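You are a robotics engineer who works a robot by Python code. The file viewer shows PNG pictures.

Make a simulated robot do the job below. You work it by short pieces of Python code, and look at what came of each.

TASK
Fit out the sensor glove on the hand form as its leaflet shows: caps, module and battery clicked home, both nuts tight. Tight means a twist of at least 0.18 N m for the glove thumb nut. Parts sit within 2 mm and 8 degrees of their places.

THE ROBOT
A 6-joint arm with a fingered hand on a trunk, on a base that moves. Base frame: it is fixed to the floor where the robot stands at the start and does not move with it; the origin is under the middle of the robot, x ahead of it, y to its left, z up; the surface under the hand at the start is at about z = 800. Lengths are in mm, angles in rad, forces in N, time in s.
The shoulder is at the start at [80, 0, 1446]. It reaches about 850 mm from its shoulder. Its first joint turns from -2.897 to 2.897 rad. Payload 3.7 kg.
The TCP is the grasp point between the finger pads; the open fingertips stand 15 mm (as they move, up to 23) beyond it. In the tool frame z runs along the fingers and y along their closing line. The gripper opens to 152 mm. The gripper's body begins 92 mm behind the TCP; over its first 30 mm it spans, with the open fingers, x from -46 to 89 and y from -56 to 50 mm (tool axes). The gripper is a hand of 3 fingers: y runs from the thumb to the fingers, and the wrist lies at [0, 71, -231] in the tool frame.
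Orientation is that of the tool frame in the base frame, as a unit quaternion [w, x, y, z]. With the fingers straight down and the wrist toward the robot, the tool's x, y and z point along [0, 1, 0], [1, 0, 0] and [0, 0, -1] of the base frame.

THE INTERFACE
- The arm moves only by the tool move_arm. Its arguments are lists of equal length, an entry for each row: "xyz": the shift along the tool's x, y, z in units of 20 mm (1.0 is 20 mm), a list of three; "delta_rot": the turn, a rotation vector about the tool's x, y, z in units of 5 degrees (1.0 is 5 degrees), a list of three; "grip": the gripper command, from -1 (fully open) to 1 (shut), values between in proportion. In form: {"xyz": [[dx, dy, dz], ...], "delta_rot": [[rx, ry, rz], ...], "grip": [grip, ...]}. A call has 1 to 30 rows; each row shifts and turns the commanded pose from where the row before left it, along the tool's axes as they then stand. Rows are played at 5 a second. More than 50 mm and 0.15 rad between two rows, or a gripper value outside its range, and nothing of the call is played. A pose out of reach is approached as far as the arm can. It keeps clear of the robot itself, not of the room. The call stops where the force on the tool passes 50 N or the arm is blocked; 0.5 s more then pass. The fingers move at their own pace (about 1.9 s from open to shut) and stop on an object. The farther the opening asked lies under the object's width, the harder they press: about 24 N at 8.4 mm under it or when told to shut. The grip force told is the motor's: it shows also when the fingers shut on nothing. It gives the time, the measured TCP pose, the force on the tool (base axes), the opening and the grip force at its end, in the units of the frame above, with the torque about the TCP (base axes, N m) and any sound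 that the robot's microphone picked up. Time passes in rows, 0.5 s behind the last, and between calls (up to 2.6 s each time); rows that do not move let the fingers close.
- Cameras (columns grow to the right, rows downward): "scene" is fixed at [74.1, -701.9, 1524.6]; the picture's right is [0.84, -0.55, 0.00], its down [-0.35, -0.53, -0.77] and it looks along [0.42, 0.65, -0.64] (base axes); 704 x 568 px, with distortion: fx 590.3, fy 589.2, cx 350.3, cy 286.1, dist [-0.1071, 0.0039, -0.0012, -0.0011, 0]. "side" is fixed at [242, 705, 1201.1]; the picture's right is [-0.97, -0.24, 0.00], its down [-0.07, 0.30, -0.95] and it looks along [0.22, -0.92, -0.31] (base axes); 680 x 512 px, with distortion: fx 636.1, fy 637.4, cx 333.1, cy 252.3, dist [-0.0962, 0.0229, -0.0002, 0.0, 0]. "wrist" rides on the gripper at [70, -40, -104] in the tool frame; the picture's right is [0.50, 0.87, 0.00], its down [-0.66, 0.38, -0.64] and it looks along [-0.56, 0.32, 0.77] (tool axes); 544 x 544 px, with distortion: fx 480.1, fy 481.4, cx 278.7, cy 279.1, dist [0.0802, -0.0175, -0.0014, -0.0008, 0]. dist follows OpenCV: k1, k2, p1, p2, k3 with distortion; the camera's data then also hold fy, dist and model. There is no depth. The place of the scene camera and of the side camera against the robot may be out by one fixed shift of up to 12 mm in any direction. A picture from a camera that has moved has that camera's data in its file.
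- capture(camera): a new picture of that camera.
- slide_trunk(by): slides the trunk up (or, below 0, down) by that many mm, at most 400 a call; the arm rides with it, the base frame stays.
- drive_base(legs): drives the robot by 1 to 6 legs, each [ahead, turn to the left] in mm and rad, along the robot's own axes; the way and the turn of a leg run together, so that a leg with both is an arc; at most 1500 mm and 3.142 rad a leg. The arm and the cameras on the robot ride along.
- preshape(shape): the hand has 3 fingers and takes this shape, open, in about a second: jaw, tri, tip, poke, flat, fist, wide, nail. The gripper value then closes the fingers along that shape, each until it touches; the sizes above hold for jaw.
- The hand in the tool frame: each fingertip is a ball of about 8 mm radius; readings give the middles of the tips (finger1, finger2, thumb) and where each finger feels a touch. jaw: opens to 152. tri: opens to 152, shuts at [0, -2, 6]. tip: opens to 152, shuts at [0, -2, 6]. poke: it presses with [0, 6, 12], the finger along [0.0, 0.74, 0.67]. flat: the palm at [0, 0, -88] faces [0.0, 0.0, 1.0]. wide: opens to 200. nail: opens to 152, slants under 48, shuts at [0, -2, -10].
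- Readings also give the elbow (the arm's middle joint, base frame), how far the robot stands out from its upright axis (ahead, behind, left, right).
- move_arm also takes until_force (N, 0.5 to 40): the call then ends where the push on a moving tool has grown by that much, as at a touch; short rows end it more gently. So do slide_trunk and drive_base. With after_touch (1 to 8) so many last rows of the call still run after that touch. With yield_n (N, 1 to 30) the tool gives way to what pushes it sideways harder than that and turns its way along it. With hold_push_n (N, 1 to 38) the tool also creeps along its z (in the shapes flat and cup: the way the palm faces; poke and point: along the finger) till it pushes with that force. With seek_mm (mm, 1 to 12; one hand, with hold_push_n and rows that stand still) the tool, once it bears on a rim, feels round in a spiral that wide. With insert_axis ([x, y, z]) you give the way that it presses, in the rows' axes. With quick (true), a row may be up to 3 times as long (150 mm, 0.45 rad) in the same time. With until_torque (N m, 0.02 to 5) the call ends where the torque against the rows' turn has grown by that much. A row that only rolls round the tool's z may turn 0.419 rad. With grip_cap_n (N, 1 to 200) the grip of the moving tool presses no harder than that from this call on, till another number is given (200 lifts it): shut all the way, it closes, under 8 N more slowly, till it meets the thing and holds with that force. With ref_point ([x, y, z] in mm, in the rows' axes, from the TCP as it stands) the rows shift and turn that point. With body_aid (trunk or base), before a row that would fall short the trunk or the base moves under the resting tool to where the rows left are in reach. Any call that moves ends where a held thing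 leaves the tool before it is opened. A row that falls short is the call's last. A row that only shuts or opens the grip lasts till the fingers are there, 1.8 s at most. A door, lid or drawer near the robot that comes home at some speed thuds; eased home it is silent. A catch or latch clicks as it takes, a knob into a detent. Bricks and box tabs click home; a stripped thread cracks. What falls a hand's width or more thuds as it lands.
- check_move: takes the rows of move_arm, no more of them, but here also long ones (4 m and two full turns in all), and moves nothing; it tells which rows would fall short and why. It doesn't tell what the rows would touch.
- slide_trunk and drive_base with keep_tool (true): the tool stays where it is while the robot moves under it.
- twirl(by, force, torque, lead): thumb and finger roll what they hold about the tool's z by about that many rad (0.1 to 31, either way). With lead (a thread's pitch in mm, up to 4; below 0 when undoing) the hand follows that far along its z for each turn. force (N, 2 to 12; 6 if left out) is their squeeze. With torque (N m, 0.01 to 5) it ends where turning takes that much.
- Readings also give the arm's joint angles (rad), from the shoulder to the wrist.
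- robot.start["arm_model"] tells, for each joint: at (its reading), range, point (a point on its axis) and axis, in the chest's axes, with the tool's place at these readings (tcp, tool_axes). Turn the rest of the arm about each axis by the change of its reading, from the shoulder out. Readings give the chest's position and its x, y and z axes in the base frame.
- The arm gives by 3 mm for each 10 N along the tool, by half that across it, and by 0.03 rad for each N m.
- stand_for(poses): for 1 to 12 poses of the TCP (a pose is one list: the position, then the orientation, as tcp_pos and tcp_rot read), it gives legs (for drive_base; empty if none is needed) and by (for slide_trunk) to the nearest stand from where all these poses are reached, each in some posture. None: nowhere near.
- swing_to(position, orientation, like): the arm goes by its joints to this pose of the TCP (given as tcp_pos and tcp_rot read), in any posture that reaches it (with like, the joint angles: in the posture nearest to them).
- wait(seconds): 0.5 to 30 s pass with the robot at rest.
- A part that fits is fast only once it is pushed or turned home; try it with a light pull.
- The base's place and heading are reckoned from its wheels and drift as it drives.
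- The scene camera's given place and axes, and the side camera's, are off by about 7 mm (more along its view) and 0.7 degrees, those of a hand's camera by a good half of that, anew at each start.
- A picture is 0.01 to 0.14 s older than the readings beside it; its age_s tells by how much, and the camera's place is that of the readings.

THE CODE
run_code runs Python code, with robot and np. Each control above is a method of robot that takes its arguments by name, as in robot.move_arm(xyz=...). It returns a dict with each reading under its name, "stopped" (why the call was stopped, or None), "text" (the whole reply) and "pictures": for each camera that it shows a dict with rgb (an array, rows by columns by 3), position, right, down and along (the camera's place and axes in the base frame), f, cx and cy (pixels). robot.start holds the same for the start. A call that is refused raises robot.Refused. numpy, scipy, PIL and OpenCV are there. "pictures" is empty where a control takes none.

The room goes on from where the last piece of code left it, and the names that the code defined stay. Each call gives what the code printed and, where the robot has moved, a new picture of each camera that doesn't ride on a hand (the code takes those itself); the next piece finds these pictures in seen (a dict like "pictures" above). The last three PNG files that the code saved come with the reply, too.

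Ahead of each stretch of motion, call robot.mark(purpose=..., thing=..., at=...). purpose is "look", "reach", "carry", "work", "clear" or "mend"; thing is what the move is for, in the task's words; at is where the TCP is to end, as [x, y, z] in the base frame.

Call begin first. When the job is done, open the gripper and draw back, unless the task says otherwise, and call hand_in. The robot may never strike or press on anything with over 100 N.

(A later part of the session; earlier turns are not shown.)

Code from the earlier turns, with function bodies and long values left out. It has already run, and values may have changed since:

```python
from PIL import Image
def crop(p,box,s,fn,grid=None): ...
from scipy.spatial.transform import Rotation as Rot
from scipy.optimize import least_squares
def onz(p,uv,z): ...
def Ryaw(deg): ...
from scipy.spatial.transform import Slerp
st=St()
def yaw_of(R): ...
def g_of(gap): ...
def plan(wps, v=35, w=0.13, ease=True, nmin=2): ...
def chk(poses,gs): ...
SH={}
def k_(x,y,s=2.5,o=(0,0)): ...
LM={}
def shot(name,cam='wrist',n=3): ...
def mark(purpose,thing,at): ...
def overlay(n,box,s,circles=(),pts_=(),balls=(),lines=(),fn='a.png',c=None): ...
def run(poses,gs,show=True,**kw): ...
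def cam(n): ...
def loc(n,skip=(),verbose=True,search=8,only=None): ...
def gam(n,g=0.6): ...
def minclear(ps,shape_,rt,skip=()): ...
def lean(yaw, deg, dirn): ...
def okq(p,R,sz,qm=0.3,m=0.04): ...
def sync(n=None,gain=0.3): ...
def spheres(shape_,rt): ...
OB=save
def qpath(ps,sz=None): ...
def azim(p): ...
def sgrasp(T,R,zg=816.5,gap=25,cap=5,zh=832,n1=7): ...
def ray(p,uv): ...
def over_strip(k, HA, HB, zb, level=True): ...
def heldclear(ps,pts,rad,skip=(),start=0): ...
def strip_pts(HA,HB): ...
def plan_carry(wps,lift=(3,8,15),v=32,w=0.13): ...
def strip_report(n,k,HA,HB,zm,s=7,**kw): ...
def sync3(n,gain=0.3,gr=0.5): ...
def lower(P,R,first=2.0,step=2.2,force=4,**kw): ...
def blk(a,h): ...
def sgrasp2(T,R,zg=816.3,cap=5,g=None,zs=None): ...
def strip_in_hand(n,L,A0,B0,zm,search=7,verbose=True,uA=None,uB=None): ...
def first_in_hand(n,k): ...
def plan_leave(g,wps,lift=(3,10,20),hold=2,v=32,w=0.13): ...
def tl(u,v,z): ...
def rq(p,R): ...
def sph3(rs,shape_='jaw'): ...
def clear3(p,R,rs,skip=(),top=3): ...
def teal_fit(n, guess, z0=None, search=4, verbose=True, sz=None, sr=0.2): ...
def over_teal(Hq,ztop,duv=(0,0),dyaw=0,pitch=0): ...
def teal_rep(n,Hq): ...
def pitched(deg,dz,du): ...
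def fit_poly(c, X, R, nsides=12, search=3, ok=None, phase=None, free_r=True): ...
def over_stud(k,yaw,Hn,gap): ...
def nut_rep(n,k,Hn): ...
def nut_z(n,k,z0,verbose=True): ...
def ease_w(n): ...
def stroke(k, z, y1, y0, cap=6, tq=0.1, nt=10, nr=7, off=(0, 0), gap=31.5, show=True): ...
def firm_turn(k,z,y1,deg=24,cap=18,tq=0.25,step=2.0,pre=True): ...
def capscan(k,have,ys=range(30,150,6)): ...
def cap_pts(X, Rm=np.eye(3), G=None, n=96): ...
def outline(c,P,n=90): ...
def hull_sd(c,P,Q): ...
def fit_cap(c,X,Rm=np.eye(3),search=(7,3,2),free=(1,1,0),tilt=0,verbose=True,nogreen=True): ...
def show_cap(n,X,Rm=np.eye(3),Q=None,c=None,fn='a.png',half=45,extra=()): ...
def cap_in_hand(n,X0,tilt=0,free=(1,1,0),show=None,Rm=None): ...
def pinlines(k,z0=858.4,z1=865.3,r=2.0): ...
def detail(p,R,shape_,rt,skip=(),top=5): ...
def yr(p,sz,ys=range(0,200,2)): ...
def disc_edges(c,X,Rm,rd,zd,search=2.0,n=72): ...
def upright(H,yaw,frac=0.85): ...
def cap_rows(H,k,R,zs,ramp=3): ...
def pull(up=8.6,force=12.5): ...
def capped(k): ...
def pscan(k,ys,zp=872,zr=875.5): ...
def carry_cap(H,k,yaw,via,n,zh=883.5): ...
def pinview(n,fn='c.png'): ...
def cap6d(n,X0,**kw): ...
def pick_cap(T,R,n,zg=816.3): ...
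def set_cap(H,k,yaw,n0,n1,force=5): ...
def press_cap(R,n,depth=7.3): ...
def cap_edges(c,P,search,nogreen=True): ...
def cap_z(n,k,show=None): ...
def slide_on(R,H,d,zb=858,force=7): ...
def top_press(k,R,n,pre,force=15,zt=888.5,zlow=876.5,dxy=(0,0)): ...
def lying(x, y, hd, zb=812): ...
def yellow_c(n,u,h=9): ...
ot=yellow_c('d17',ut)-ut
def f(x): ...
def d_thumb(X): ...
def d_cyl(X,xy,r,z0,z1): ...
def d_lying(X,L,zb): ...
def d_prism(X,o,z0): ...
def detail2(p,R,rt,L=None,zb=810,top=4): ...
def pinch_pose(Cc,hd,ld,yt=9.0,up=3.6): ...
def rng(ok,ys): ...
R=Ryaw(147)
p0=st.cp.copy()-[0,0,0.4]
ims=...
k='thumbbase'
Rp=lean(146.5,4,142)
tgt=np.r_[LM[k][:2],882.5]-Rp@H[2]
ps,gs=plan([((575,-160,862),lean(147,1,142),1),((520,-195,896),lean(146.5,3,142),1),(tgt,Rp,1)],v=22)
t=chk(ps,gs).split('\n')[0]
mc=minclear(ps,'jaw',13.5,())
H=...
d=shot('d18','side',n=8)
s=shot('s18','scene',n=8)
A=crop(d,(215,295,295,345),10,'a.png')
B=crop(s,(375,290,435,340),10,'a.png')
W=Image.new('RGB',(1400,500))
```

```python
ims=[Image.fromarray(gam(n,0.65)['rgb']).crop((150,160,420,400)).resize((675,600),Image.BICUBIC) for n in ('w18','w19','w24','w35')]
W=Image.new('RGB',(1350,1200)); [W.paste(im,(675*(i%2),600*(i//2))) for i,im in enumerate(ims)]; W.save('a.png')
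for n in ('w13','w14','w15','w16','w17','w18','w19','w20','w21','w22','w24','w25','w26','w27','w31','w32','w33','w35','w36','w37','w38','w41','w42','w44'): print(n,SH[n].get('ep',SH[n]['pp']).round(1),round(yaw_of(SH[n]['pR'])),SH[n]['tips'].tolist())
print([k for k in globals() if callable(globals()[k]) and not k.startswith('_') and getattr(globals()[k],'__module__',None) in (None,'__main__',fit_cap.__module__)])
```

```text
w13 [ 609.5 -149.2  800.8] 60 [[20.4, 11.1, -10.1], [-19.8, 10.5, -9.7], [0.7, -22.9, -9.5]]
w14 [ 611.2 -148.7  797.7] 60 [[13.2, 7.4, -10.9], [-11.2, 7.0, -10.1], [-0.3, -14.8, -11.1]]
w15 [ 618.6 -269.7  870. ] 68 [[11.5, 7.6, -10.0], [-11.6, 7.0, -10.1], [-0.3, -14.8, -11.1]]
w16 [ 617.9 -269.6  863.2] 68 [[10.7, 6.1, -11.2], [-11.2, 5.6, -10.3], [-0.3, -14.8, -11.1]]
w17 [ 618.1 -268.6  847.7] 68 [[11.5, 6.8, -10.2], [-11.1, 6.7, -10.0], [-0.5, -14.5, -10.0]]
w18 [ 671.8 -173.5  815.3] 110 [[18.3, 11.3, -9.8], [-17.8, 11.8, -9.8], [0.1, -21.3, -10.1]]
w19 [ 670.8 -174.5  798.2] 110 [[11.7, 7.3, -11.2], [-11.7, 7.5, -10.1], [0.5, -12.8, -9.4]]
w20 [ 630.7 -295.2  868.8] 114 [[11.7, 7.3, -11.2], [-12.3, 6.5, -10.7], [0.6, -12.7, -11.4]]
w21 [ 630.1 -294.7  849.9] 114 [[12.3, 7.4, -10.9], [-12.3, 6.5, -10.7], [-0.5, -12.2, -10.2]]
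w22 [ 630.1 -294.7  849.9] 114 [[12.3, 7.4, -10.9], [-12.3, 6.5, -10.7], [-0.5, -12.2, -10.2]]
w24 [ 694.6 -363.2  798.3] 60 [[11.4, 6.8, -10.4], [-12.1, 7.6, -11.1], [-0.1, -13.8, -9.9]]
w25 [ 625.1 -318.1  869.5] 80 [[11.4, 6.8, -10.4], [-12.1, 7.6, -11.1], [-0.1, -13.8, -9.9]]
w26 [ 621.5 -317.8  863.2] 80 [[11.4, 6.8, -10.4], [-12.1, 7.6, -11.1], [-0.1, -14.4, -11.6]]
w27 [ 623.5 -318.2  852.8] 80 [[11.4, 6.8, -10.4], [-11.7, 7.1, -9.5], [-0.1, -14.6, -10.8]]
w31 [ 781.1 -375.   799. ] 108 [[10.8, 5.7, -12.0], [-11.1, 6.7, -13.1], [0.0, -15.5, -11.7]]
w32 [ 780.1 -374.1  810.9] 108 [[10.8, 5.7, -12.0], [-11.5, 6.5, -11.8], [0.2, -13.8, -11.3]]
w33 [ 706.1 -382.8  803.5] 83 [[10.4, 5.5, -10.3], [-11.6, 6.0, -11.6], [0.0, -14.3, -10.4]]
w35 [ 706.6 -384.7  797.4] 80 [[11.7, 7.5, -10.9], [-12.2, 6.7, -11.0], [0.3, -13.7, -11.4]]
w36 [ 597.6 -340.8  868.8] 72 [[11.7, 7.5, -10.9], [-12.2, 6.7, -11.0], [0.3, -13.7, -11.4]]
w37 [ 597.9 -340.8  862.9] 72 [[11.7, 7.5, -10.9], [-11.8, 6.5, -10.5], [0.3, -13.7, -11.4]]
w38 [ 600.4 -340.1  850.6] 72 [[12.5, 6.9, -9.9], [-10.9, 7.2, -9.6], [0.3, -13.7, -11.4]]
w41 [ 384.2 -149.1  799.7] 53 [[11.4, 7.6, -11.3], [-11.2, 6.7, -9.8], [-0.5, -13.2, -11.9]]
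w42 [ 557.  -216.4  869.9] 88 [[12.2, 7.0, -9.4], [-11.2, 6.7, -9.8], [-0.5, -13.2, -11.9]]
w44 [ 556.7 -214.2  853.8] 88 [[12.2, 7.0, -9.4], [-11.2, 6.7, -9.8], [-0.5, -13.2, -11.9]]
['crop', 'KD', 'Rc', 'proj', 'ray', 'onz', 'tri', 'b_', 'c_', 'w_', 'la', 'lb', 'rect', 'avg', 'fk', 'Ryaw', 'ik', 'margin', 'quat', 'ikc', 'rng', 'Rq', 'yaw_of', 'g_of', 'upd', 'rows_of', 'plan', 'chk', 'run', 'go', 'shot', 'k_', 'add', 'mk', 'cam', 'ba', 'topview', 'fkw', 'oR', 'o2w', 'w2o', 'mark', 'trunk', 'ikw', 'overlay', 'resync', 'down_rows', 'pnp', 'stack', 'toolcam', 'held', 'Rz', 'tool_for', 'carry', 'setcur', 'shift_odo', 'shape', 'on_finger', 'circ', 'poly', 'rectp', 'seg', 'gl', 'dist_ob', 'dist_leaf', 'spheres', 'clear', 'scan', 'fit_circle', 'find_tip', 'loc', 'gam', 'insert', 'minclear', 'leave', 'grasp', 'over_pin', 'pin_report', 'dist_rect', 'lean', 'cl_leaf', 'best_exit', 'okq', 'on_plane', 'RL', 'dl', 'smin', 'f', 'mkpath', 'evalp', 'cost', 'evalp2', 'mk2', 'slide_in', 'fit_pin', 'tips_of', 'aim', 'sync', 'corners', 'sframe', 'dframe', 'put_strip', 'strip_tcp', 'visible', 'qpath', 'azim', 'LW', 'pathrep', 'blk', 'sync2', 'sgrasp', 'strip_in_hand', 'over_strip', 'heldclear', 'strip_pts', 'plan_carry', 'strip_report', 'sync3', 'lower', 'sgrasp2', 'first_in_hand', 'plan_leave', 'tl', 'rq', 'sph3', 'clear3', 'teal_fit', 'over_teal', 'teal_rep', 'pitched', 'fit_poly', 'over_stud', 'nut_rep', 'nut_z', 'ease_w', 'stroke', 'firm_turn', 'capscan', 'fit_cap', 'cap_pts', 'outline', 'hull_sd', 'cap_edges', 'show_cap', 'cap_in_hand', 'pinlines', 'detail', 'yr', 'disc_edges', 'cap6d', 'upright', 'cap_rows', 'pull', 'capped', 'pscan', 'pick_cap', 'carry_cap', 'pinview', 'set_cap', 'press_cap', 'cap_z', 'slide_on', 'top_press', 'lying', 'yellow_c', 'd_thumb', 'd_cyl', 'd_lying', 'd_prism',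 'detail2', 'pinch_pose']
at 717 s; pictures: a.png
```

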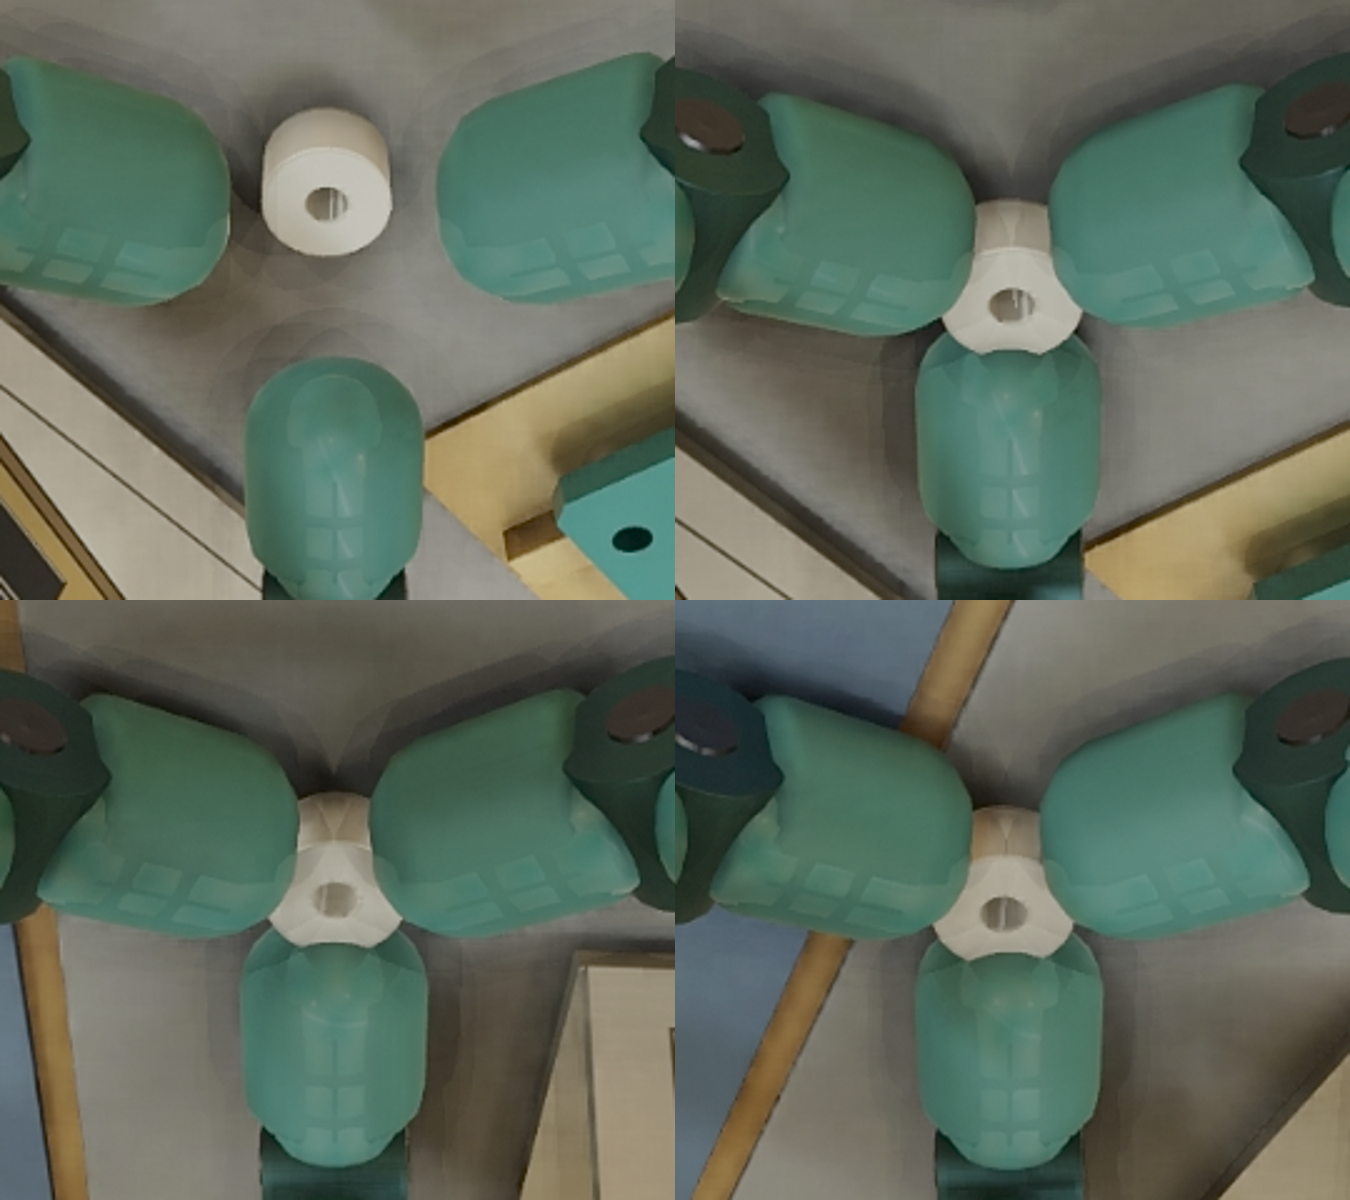

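```python
cs=cam('d18'); uc=yellow_c('d18',(237,318),7)-ot; A=np.ravel(onz(cs,(237.3-ot[0],318.1-ot[1]),807.45)); B=np.ravel(onz(cam('s18'),(404.7,313.3),807.45)); print(A,B)
C=(A+B)/2; sync(); st.cR=st.R.copy(); print(st.cp)
R=Ryaw(86); ph=np.r_[C[:2]+[5,3],840]; mark('mend','cap',ph)
ps,gs=plan([(np.r_[C[:2]+[0,-12],850],Ryaw(112),g_of(18)),(ph,R,g_of(26))],v=20,w=0.14)
print(chk(ps,gs).split('\n')[0],min(detail2(p,R_,8+38*(1-g),None,top=1)[0] for (p,R_),g in zip(ps,gs)))
r=run(ps,gs,grip_cap_n=3.5)
w=shot('w156'); crop(w,(130,60,430,360),3.2,'a.png')
```

```text
[ 589.48 -112.23  807.45] [ 588.52 -112.91  807.45]
[ 582.79 -159.23  853.5 ]
every row is in reach (17.1, 'batt', 0)
t 719.6 p [ 594.48 -109.46  841.35] yaw 85.82 tilt [-0.01 -0.34] | rd-cmd [ 0.66 -0.08  1.  ] fk-cmd [0.29 0.31 1.69] dR [-0.01 -0.34 -0.18]
   F [0.3, -1.1, -0.1] M [-0.02, 0.0, 0.03] gap 25.6 ff 0.0 stop None q [-0.913, 0.278, 0.0, 1.093, -0.668, -1.588, -1.229] trunk 1477.0
   tips [[17.8, 11.4, 5.0], [-17.8, 9.8, 6.1], [-0.4, -20.5, 6.0]]
at 720 s; pictures: scene, side, a.png
```

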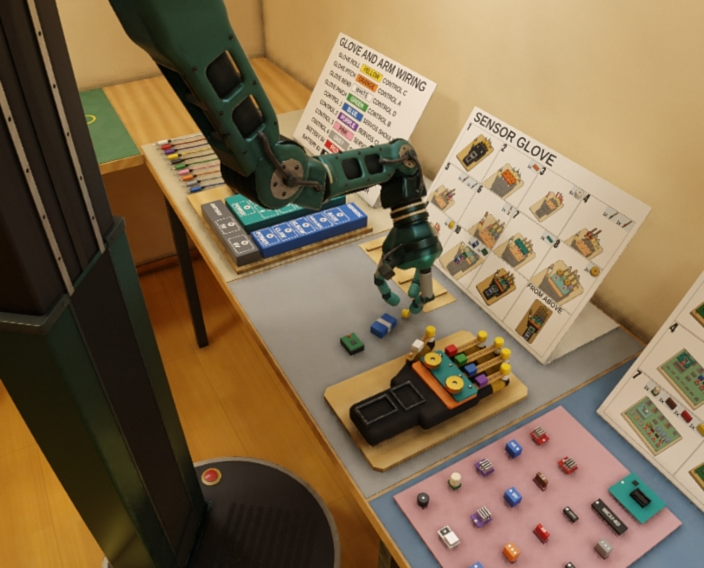

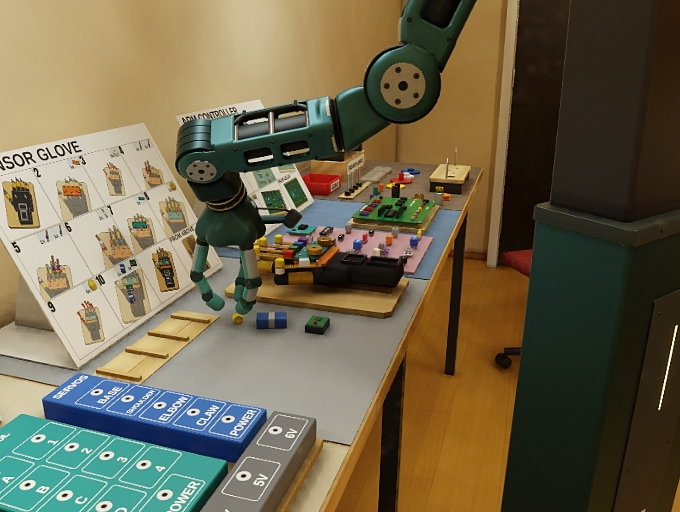

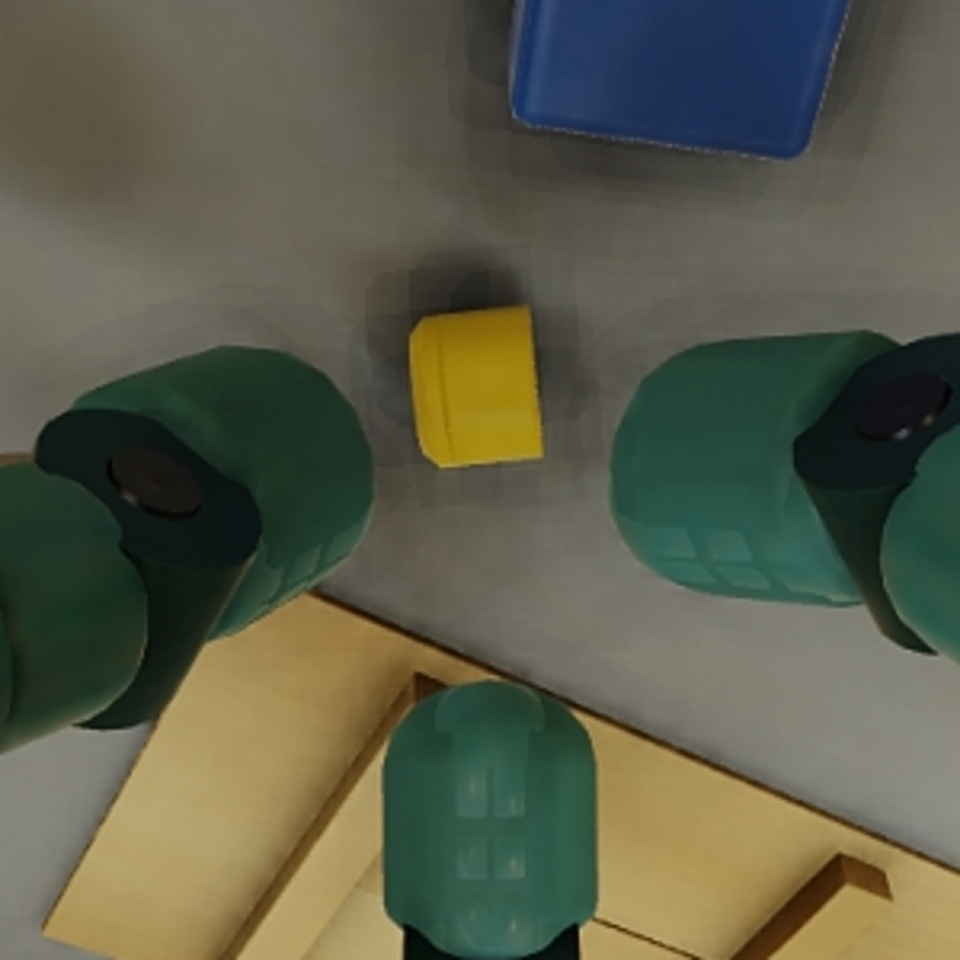

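```python
def fit_lying(n,L,zb=800):
    c=cam(n); L=np.array(L,float)
    for s_ in (7,4,2):
        Q=cap_edges(c,cap_pts(*lying(*L,zb)),s_); r_=least_squares(lambda x:hull_sd(c,cap_pts(*lying(*x,zb)),Q),L,loss='cauchy',f_scale=0.4); L=r_.x
    print('lying',L,len(Q),'rms %.2f'%np.sqrt((r_.fun**2).mean())); return L
X0=np.ravel(onz(cam('w156'),k_(478,387,3.2,(130,60)),807.45)); LC=fit_lying('w156',[X0[0],X0[1],302])
X,Rm=lying(*LC,800); P=cap_pts(X,Rm); overlay('w156',(130,60,430,360),3.2,lines=[P[:96],P[96:192],P[192:],np.c_[OB['batt'][1][[0,1,2,3,0]],[816]*5]],fn='a.png')
e=-Rm[:,2]; Cc=np.array([LC[0],LC[1],807.45])
def tip_path(Cc,e,psi,rt,fi=14):
    R=Ryaw(psi); b=R@spheres('jaw',rt)[fi,:3]; c0=np.r_[(Cc-e*(5.75+9.6))[:2],811.3]-b
    return [(c0+e*a+[0,0,h],R) for a,h in [(-2.5,0.0),(-0.8,0.8),(1.2,2.2),(3.3,3.8),(5.5,5.1),(7.7,6.3),(9.7,7.2),(11.7,7.8)]]
for psi in (86,95,102,110):
    for rt in (21,24):
        ps=tip_path(Cc,e,psi,rt); land=(Cc+e*13.2)[:2]; Wd=ps[-1][0]+spheres('jaw',rt)[[0,7],:3]@ps[-1][1].T
        print(psi,rt,detail2(*ps[0],rt,LC,800,top=4),min(detail2(p,R_,rt,None,top=2)[0] for p,R_ in ps[1:]),'landing clearance',(np.linalg.norm(Wd[:,:2]-land,axis=1)-17.2).round(1))
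```

```text
lying [ 590.3  -112.61  304.62] 90 rms 0.52
86 21 [(-0.3, 'mat', 7), (0.8, 'rail0', 8), (1.5, 'table', 0), (2.3, 'CAP', 14)] (0.9, 'mat', 7) landing clearance [ 5.3 19.2]
86 24 [(-1.3, 'mat', 7), (-1.0, 'rail0', 7), (1.5, 'table', 0), (2.3, 'CAP', 14)] (-0.2, 'mat', 7) landing clearance [10.4 23.9]
95 21 [(1.5, 'table', 0), (2.3, 'CAP', 14), (3.3, 'mat', 7), (4.9, 'rail0', 8)] (2.3, 'table', 0) landing clearance [ 4.9 16.5]
95 24 [(1.5, 'table', 0), (1.9, 'mat', 7), (2.3, 'CAP', 14), (5.6, 'rail0', 7)] (2.3, 'table', 0) landing clearance [10.1 21.3]
102 21 [(1.5, 'table', 0), (2.3, 'CAP', 14), (2.6, 'batt', 2), (7.0, 'mat', 7)] (2.3, 'table', 0) landing clearance [ 5.2 14.5]
102 24 [(1.2, 'batt', 1), (1.5, 'table', 0), (2.3, 'CAP', 14), (5.9, 'mat', 7)] (1.5, 'batt', 1) landing clearance [10.3 19.3]
110 21 [(-2.3, 'batt', 1), (1.5, 'table', 0), (2.3, 'CAP', 14), (11.8, 'mat', 8)] (-2.4, 'batt', 1) landing clearance [ 6.  12.3]
110 24 [(-4.8, 'batt', 1), (1.5, 'table', 0), (2.3, 'CAP', 14), (11.3, 'mat', 7)] (-4.6, 'batt', 1) landing clearance [11.1 17.1]
at 720 s; pictures: a.png
```

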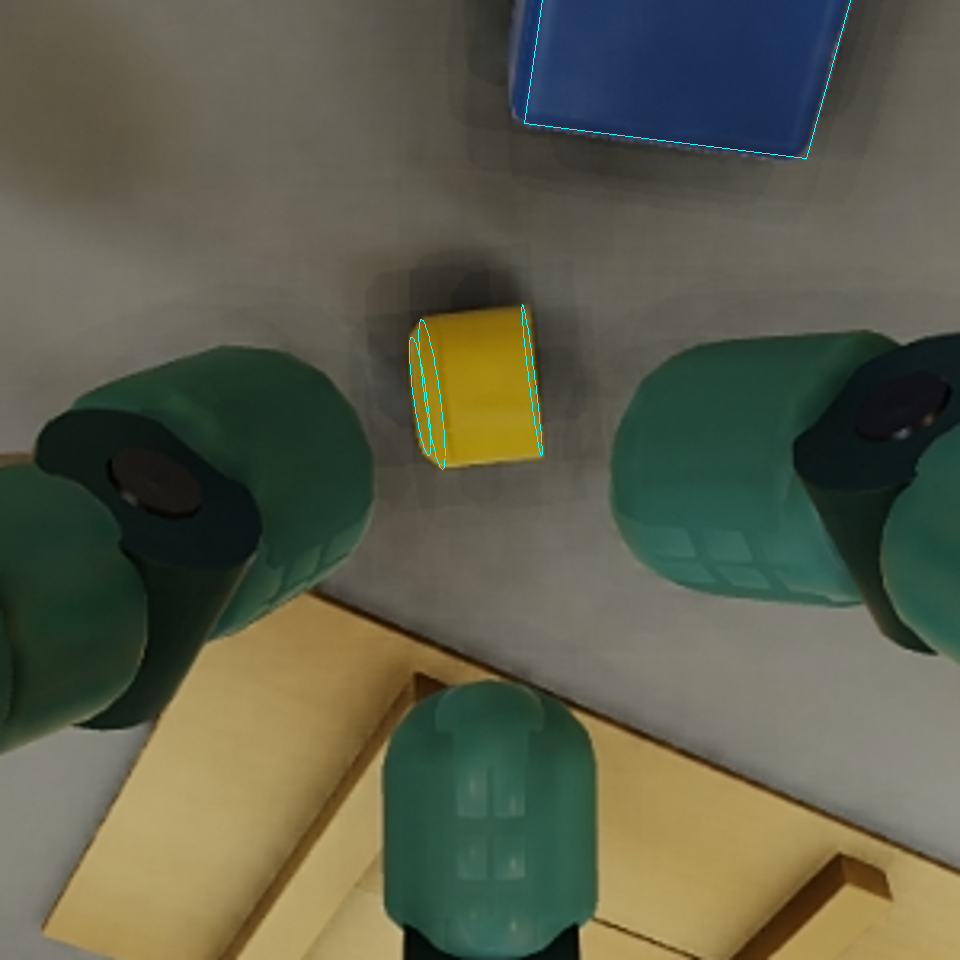

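```python
sync(); print(st.cp,st.p)
LC[2]=303.8; X,Rm=lying(*LC,800); e=-Rm[:,2]; pa=tip_path(Cc,e,98,22); R=pa[0][1]; g=g_of(28.3)
p0=st.cp.copy(); s0=pa[0][0]-e*1.0; sl=Slerp([0,1],Rot.from_matrix([st.cR,R]))
ps=[(np.r_[(p0+(s0-p0)*f_)[:2],z],sl(f_).as_matrix()) for f_,z in ((0.4,837.5),(0.8,832),(1,826),(1,821),(1,818))]+[(s0,R)]
mark('mend','cap',pa[-1][0])
r=run(ps,[g]*len(ps),until_force=4)
w=shot('w157'); L2=fit_lying('w157',LC); b=st.p+st.R@spheres('jaw',22)[14,:3]; dlt=np.r_[L2[:2],807.45]-b; n_=np.array([-e[1],e[0],0])
print('along',dlt@e-5.75-9.6,'side',dlt@n_,'ball z',b[2]); crop(w,(150,100,410,360),3.4,'a.png')
```

```text
[ 594.16 -109.53  840.2 ] [ 594.48 -109.46  841.35]
t 721.0 p [ 598.77 -104.6   818.57] yaw 97.86 tilt [-0.01  0.11] | rd-cmd [1.51 0.7  0.8 ] fk-cmd [0.98 0.12 1.33] dR [-0.01  0.11 -0.14]
   F [0.5, -0.9, -0.2] M [0.01, 0.02, -0.03] gap 28.7 ff 0.0 stop None q [-0.929, 0.279, 0.0, 0.998, -0.709, -1.398, -1.318] trunk 1477.0
   tips [[19.2, 11.8, 5.5], [-18.3, 11.4, 6.3], [0.0, -21.7, 6.2]]
lying [ 591.08 -112.11  299.9 ] 83 rms 0.57
along 3.8055492309137247 side 0.2732280331673768 ball z 812.3625371129272
at 721 s; pictures: scene, side, a.png
```

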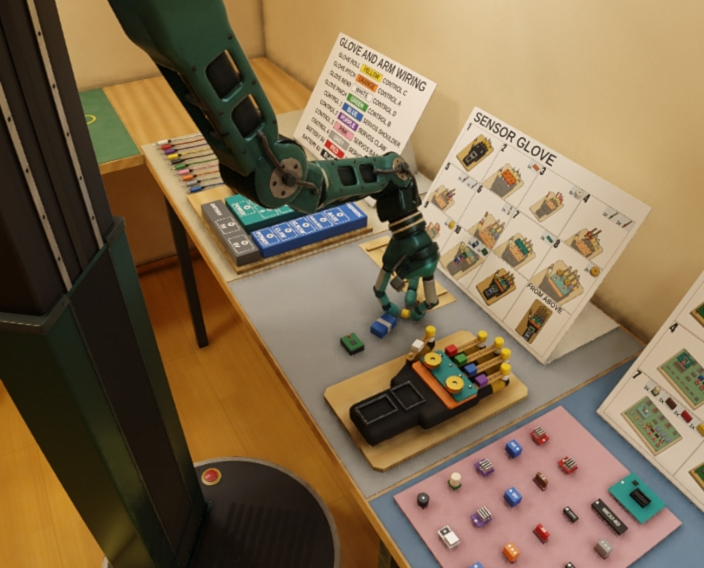

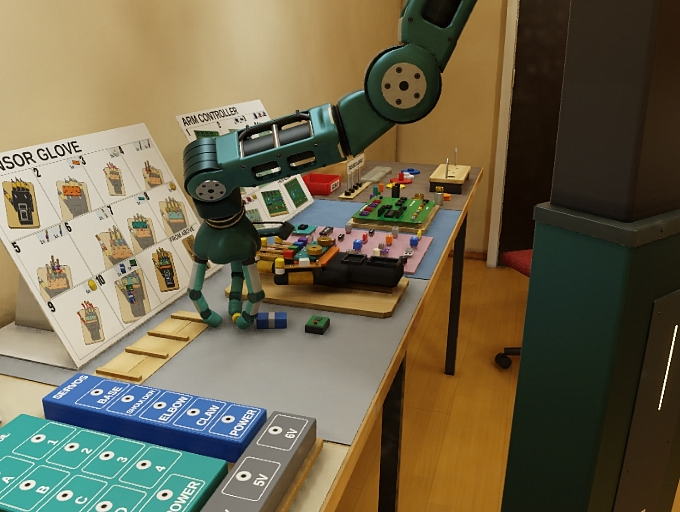

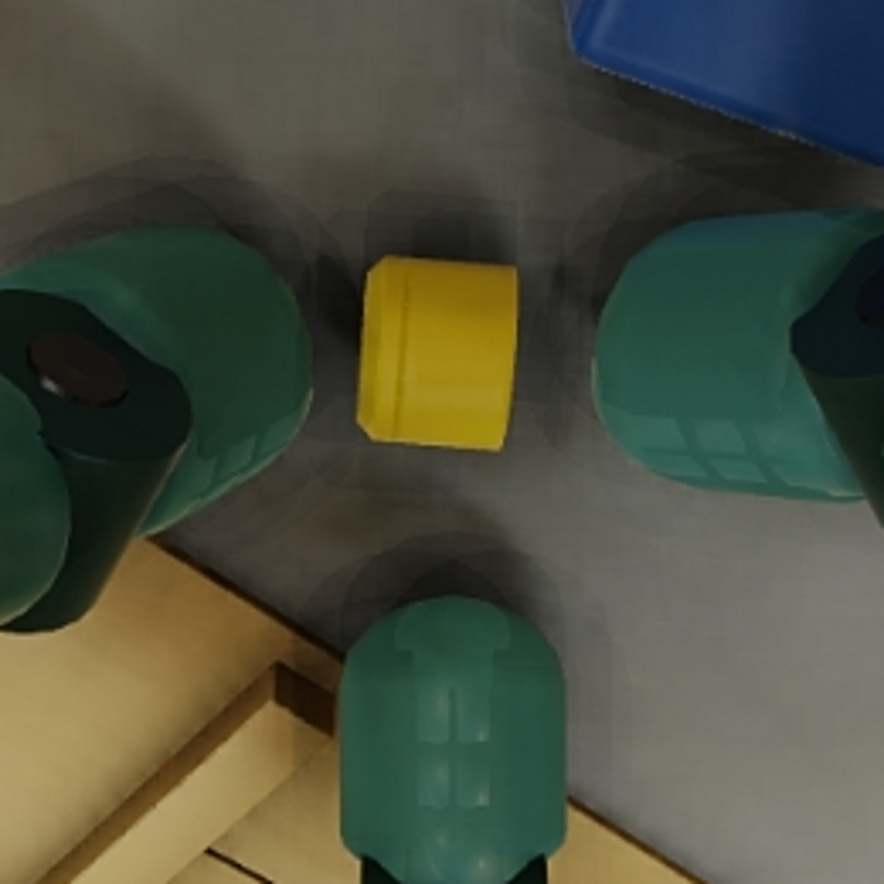

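```python
ps=[(p+e*0.3+n_*0.2-[0,0,0.7],R_) for p,R_ in pa]
r=run(ps,[g]*len(ps),until_force=4)
w=shot('w158'); crop(w,(150,80,410,340),3.4,'a.png')
```

```text
t 722.9 p [588.4  -91.25 824.17] yaw 97.86 tilt [-0.12  0.11] | rd-cmd [-0.32  1.67 -1.  ] fk-cmd [-0.33  0.31  0.14] dR [-0.12  0.11 -0.14]
   F [-0.1, -0.6, 0.4] M [-0.02, 0.01, -0.02] gap 28.5 ff 0.1 stop None q [-0.97, 0.246, 0.0, 1.072, -0.698, -1.457, -1.314] trunk 1477.0
   tips [[19.2, 11.8, 5.5], [-18.3, 11.4, 6.3], [-0.2, -23.3, 6.2]]
   >> touch: [-, -, [0.8, -19.8, 12.5]]
at 723 s; pictures: scene, side, a.png
```

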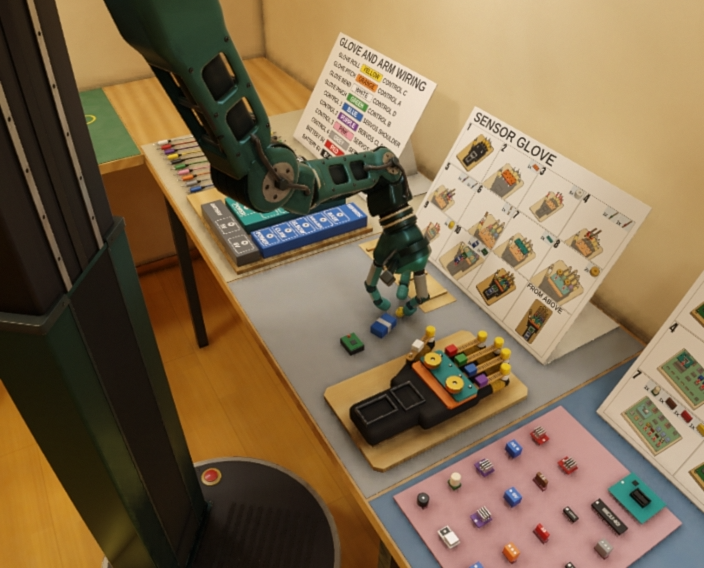

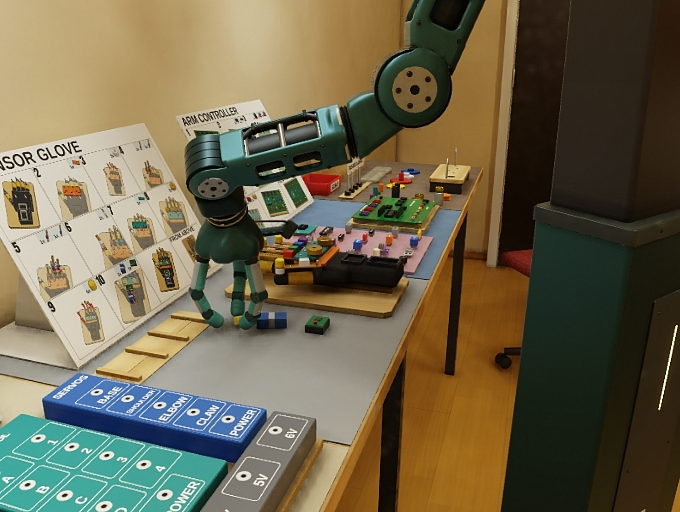

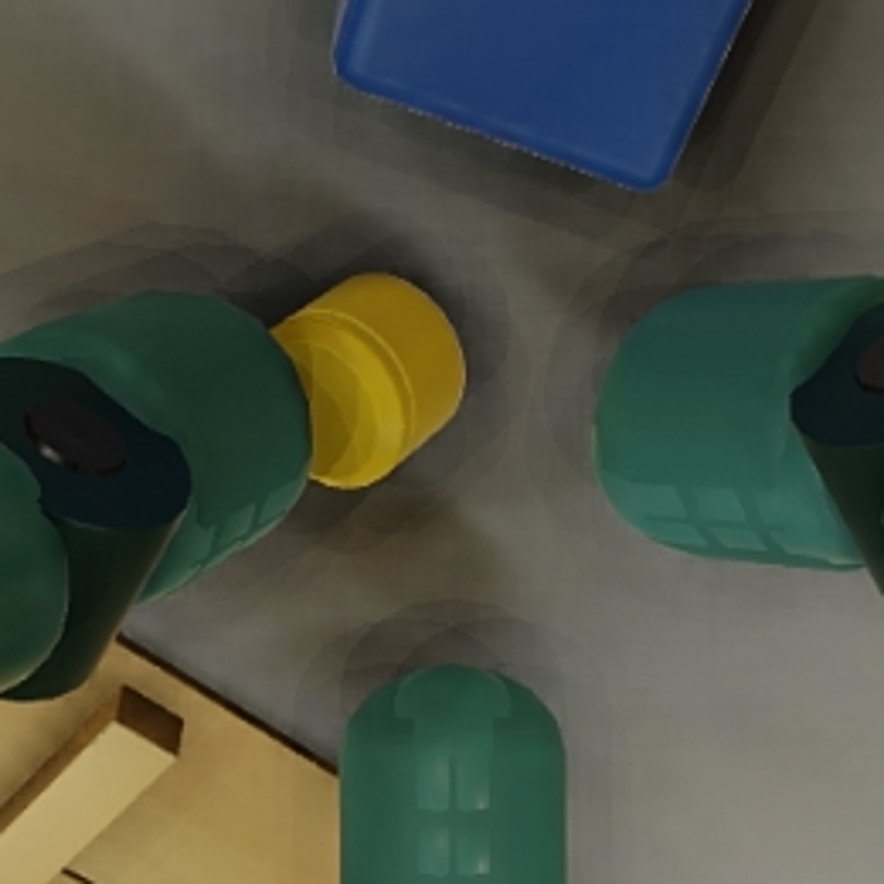

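```python
c=cam('w158')
def tilted(x,y,hd,th):
    # pivot at (x,y); th = angle raised from lying
    e_=np.array([np.cos(np.radians(hd)),np.sin(np.radians(hd)),0]); t=np.radians(th); up=-e_*np.cos(t)+np.array([0,0,np.sin(t)]); rad=e_*np.sin(t)+np.array([0,0,np.cos(t)])
    Rm=np.c_[np.cross(rad,up),rad,up]; return np.array([x,y,800])+7.45*rad+11.48*up,Rm
L=np.r_[(Cc+e*6.5)[:2],124,45]
for s_ in (8,4,2):
    Q=cap_edges(c,cap_pts(*tilted(*L)),s_); r_=least_squares(lambda x:hull_sd(c,cap_pts(*tilted(*x)),Q),L,loss='cauchy',f_scale=0.4); L=r_.x
print(L,len(Q),np.sqrt((r_.fun**2).mean()))
p0=st.cp.copy(); ps=[(p0+e*a+[0,0,h],R) for a,h in ((0.9,1.2),(1.8,2.8),(2.4,4.5))]
r=run(ps,[g]*len(ps),until_force=4)
w=shot('w159'); crop(w,(150,80,410,340),3.4,'a.png')
```

```text
[ 585.81 -107.69  122.18   59.63] 45 0.1527904086157988
t 724.1 p [586.23 -89.37 829.44] yaw 97.86 tilt [-0.12  0.11] | rd-cmd [-1.77  1.21 -0.2 ] fk-cmd [-0.56  0.54  0.88] dR [-0.12  0.11 -0.14]
   F [-0.1, 0.5, 0.0] M [0.02, 0.01, -0.01] gap 28.5 ff 0.1 stop None q [-0.977, 0.236, 0.0, 1.108, -0.695, -1.482, -1.326] trunk 1477.0
   tips [[19.2, 11.8, 5.5], [-18.3, 11.4, 6.3], [-0.2, -23.3, 6.2]]
at 724 s; pictures: scene, side, a.png
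```

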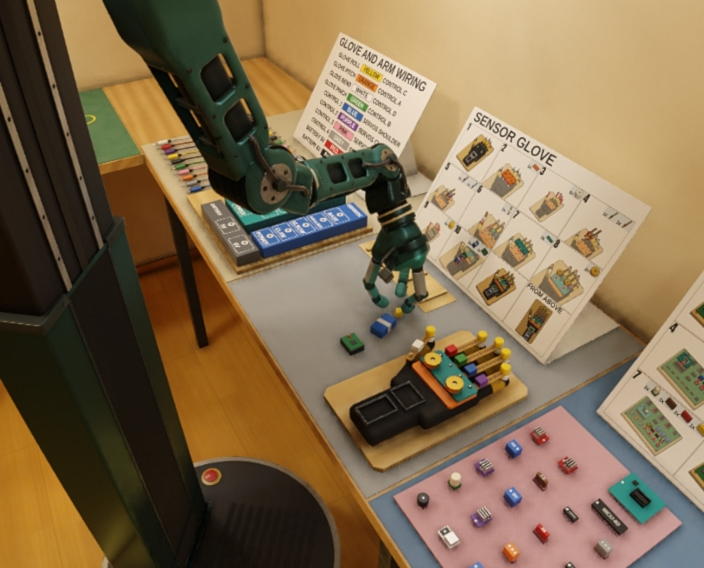

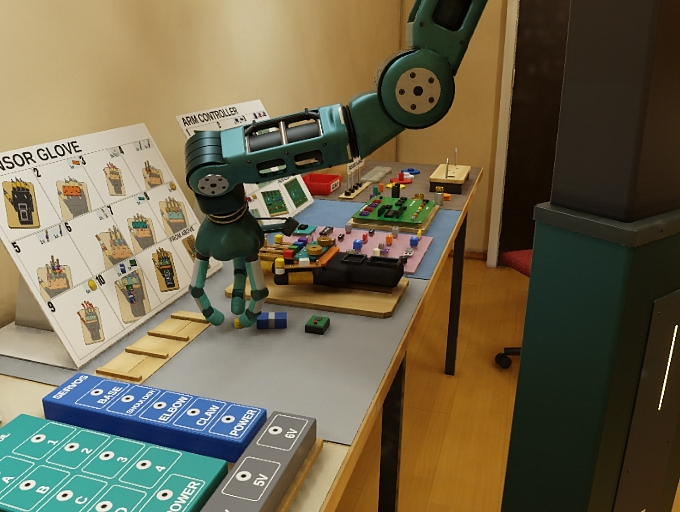

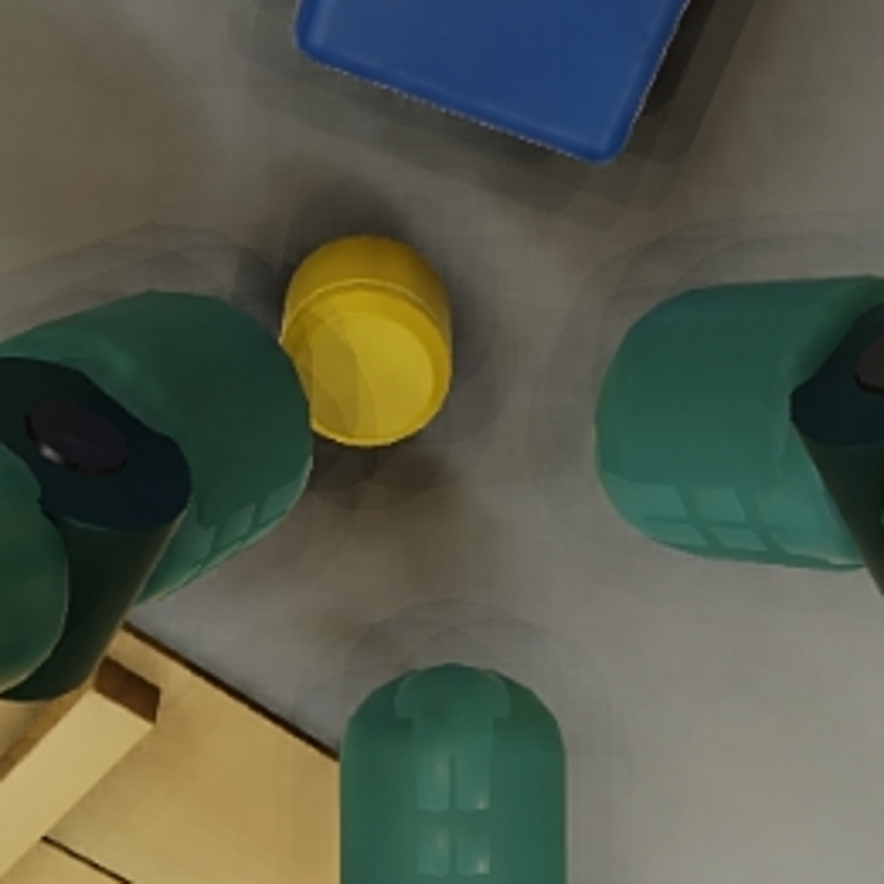

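```python
w=shot('w160'); X,Rm,Q=fit_cap(cam('w160'),np.array([582,-101.5,811.5])); sync(); print(st.cp,st.p)
T=X[:2]-0.5*(st.p-st.cp)[:2]; R=Ryaw(90); mark('mend','cap',np.r_[T,817]); print(T,detail2(np.r_[T,817],R,19))
p0=st.cp.copy(); sl=Slerp([0,1],Rot.from_matrix([st.cR,R]))
ps=[(np.r_[p0[:2]+(T-p0[:2])*f_,z],sl(f_).as_matrix()) for f_,z in ((0.3,829.3),(0.75,828.5),(1,825.5),(1,821),(1,818.2),(1,816.8))]
gs=[g_of(a) for a in (28,26,22,21,21,21)]
r=run(ps,gs,until_force=4)
w=shot('w161'); X2,Rm,Q=fit_cap(cam('w161'),X); print('cap - tcp',X2-st.p)
X3,_,_=fit_cap(cam('w161'),X2,free=(1,1,1)); show_cap('w161',X2,Rm,Q,fn='a.png',half=70)
```

```text
cap top [ 582.12 -101.84  811.5 ] up [-0.  0.  1.] n 55 good 55 rms 0.16 grow px 0.15
[587.41 -90.36 829.33] [586.23 -89.37 829.44]
[ 582.71 -102.33] [(0.7, 'batt', 1), (1.0, 'table', 0), (15.0, 'mat', 8), (17.2, 'rail0', 9)]
t 725.5 p [ 582.87 -101.08  818.12] yaw 90.18 tilt [0. 0.] | rd-cmd [-0.14  1.43  0.8 ] fk-cmd [0.46 1.06 1.84] dR [0.   0.   0.18]
   F [0.0, 0.0, -0.1] M [0.01, 0.01, 0.02] gap 21.0 ff 0.0 stop None q [-0.944, 0.262, 0.0, 1.023, -0.679, -1.497, -1.211] trunk 1477.0
   tips [[17.0, 10.1, 5.8], [-15.8, 8.8, 6.5], [0.8, -18.4, 5.8]]
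cap top [ 582.25 -102.01  811.5 ] up [ 0. -0.  1.] n 44 good 44 rms 0.17 grow px 0.20
cap - tcp [-0.62 -0.93 -6.62]
cap top [ 581.74 -102.3   812.38] up [ 0. -0.  1.] n 44 good 44 rms 0.17 grow px -0.00
at 726 s; pictures: scene, side, a.png
```

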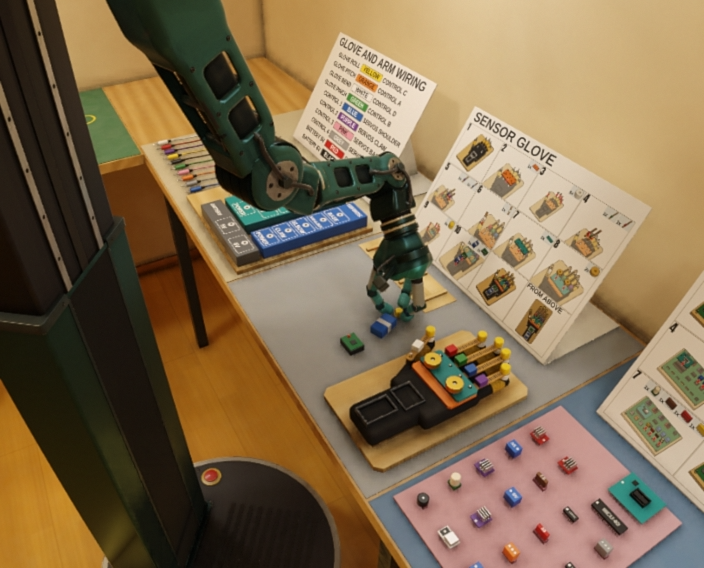

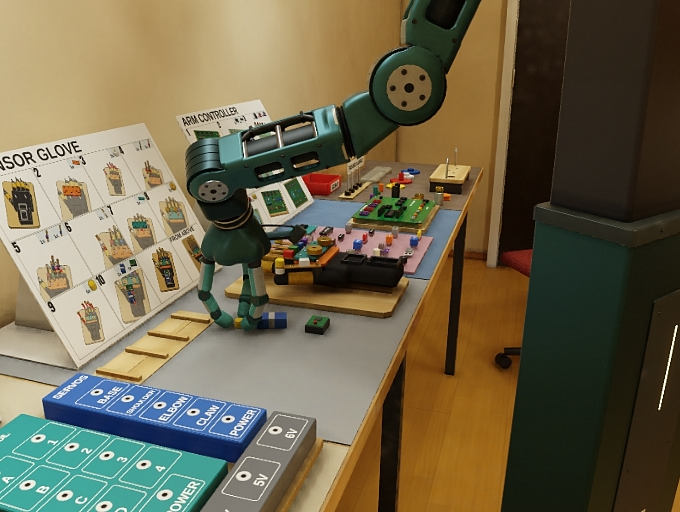

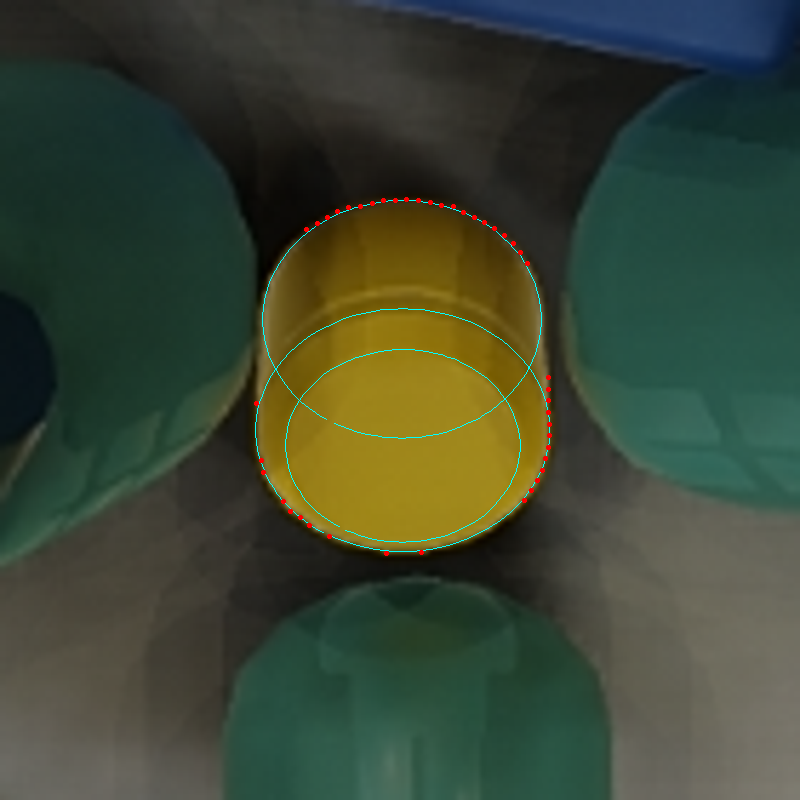

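```python
p1=st.cp+[-0.7,-0.9,-0.8]; r=run([(p1,R)]*4,[st.g,1,1,1],grip_cap_n=4)
w=shot('w162'); H=cap6d('w162',[0,0,st.p[2]-811.5],show='b.png'); print(np.array(r['touch'])-np.array(r['fingertips']))
```

```text
t 727.0 p [ 582.44 -102.73  816.51] yaw 90.18 tilt [0. 0.] | rd-cmd [0.83 0.13 0.4 ] fk-cmd [0.02 0.86 0.62] dR [0.   0.   0.18]
   F [-0.2, -0.2, 0.0] M [0.0, 0.01, 0.01] gap 10.3 ff 4.2 stop None q [-0.941, 0.26, 0.0, 1.018, -0.679, -1.489, -1.21] trunk 1477.0
   tips [[12.5, 7.1, 5.8], [-12.2, 7.9, 6.4], [-0.2, -12.7, 5.6]]
   >> mean force: [0.09, -0.09, 0.57]
   >> touch: [[7.4, 5.6, 6.4], [-7.4, 4.1, 6.0], [-0.3, -6.6, 6.3]]
w162 top [-0.01  1.42  5.01] bottom [ 0.03  1.96 16.48] up [-0.   -0.05 -1.  ] tilt 2.7 n 20 40 med 0.15
[[-5.1 -1.5  0.6]
 [ 4.8 -3.8 -0.4]
 [-0.1  6.1  0.7]]
at 727 s; pictures: scene, side, b.png
```

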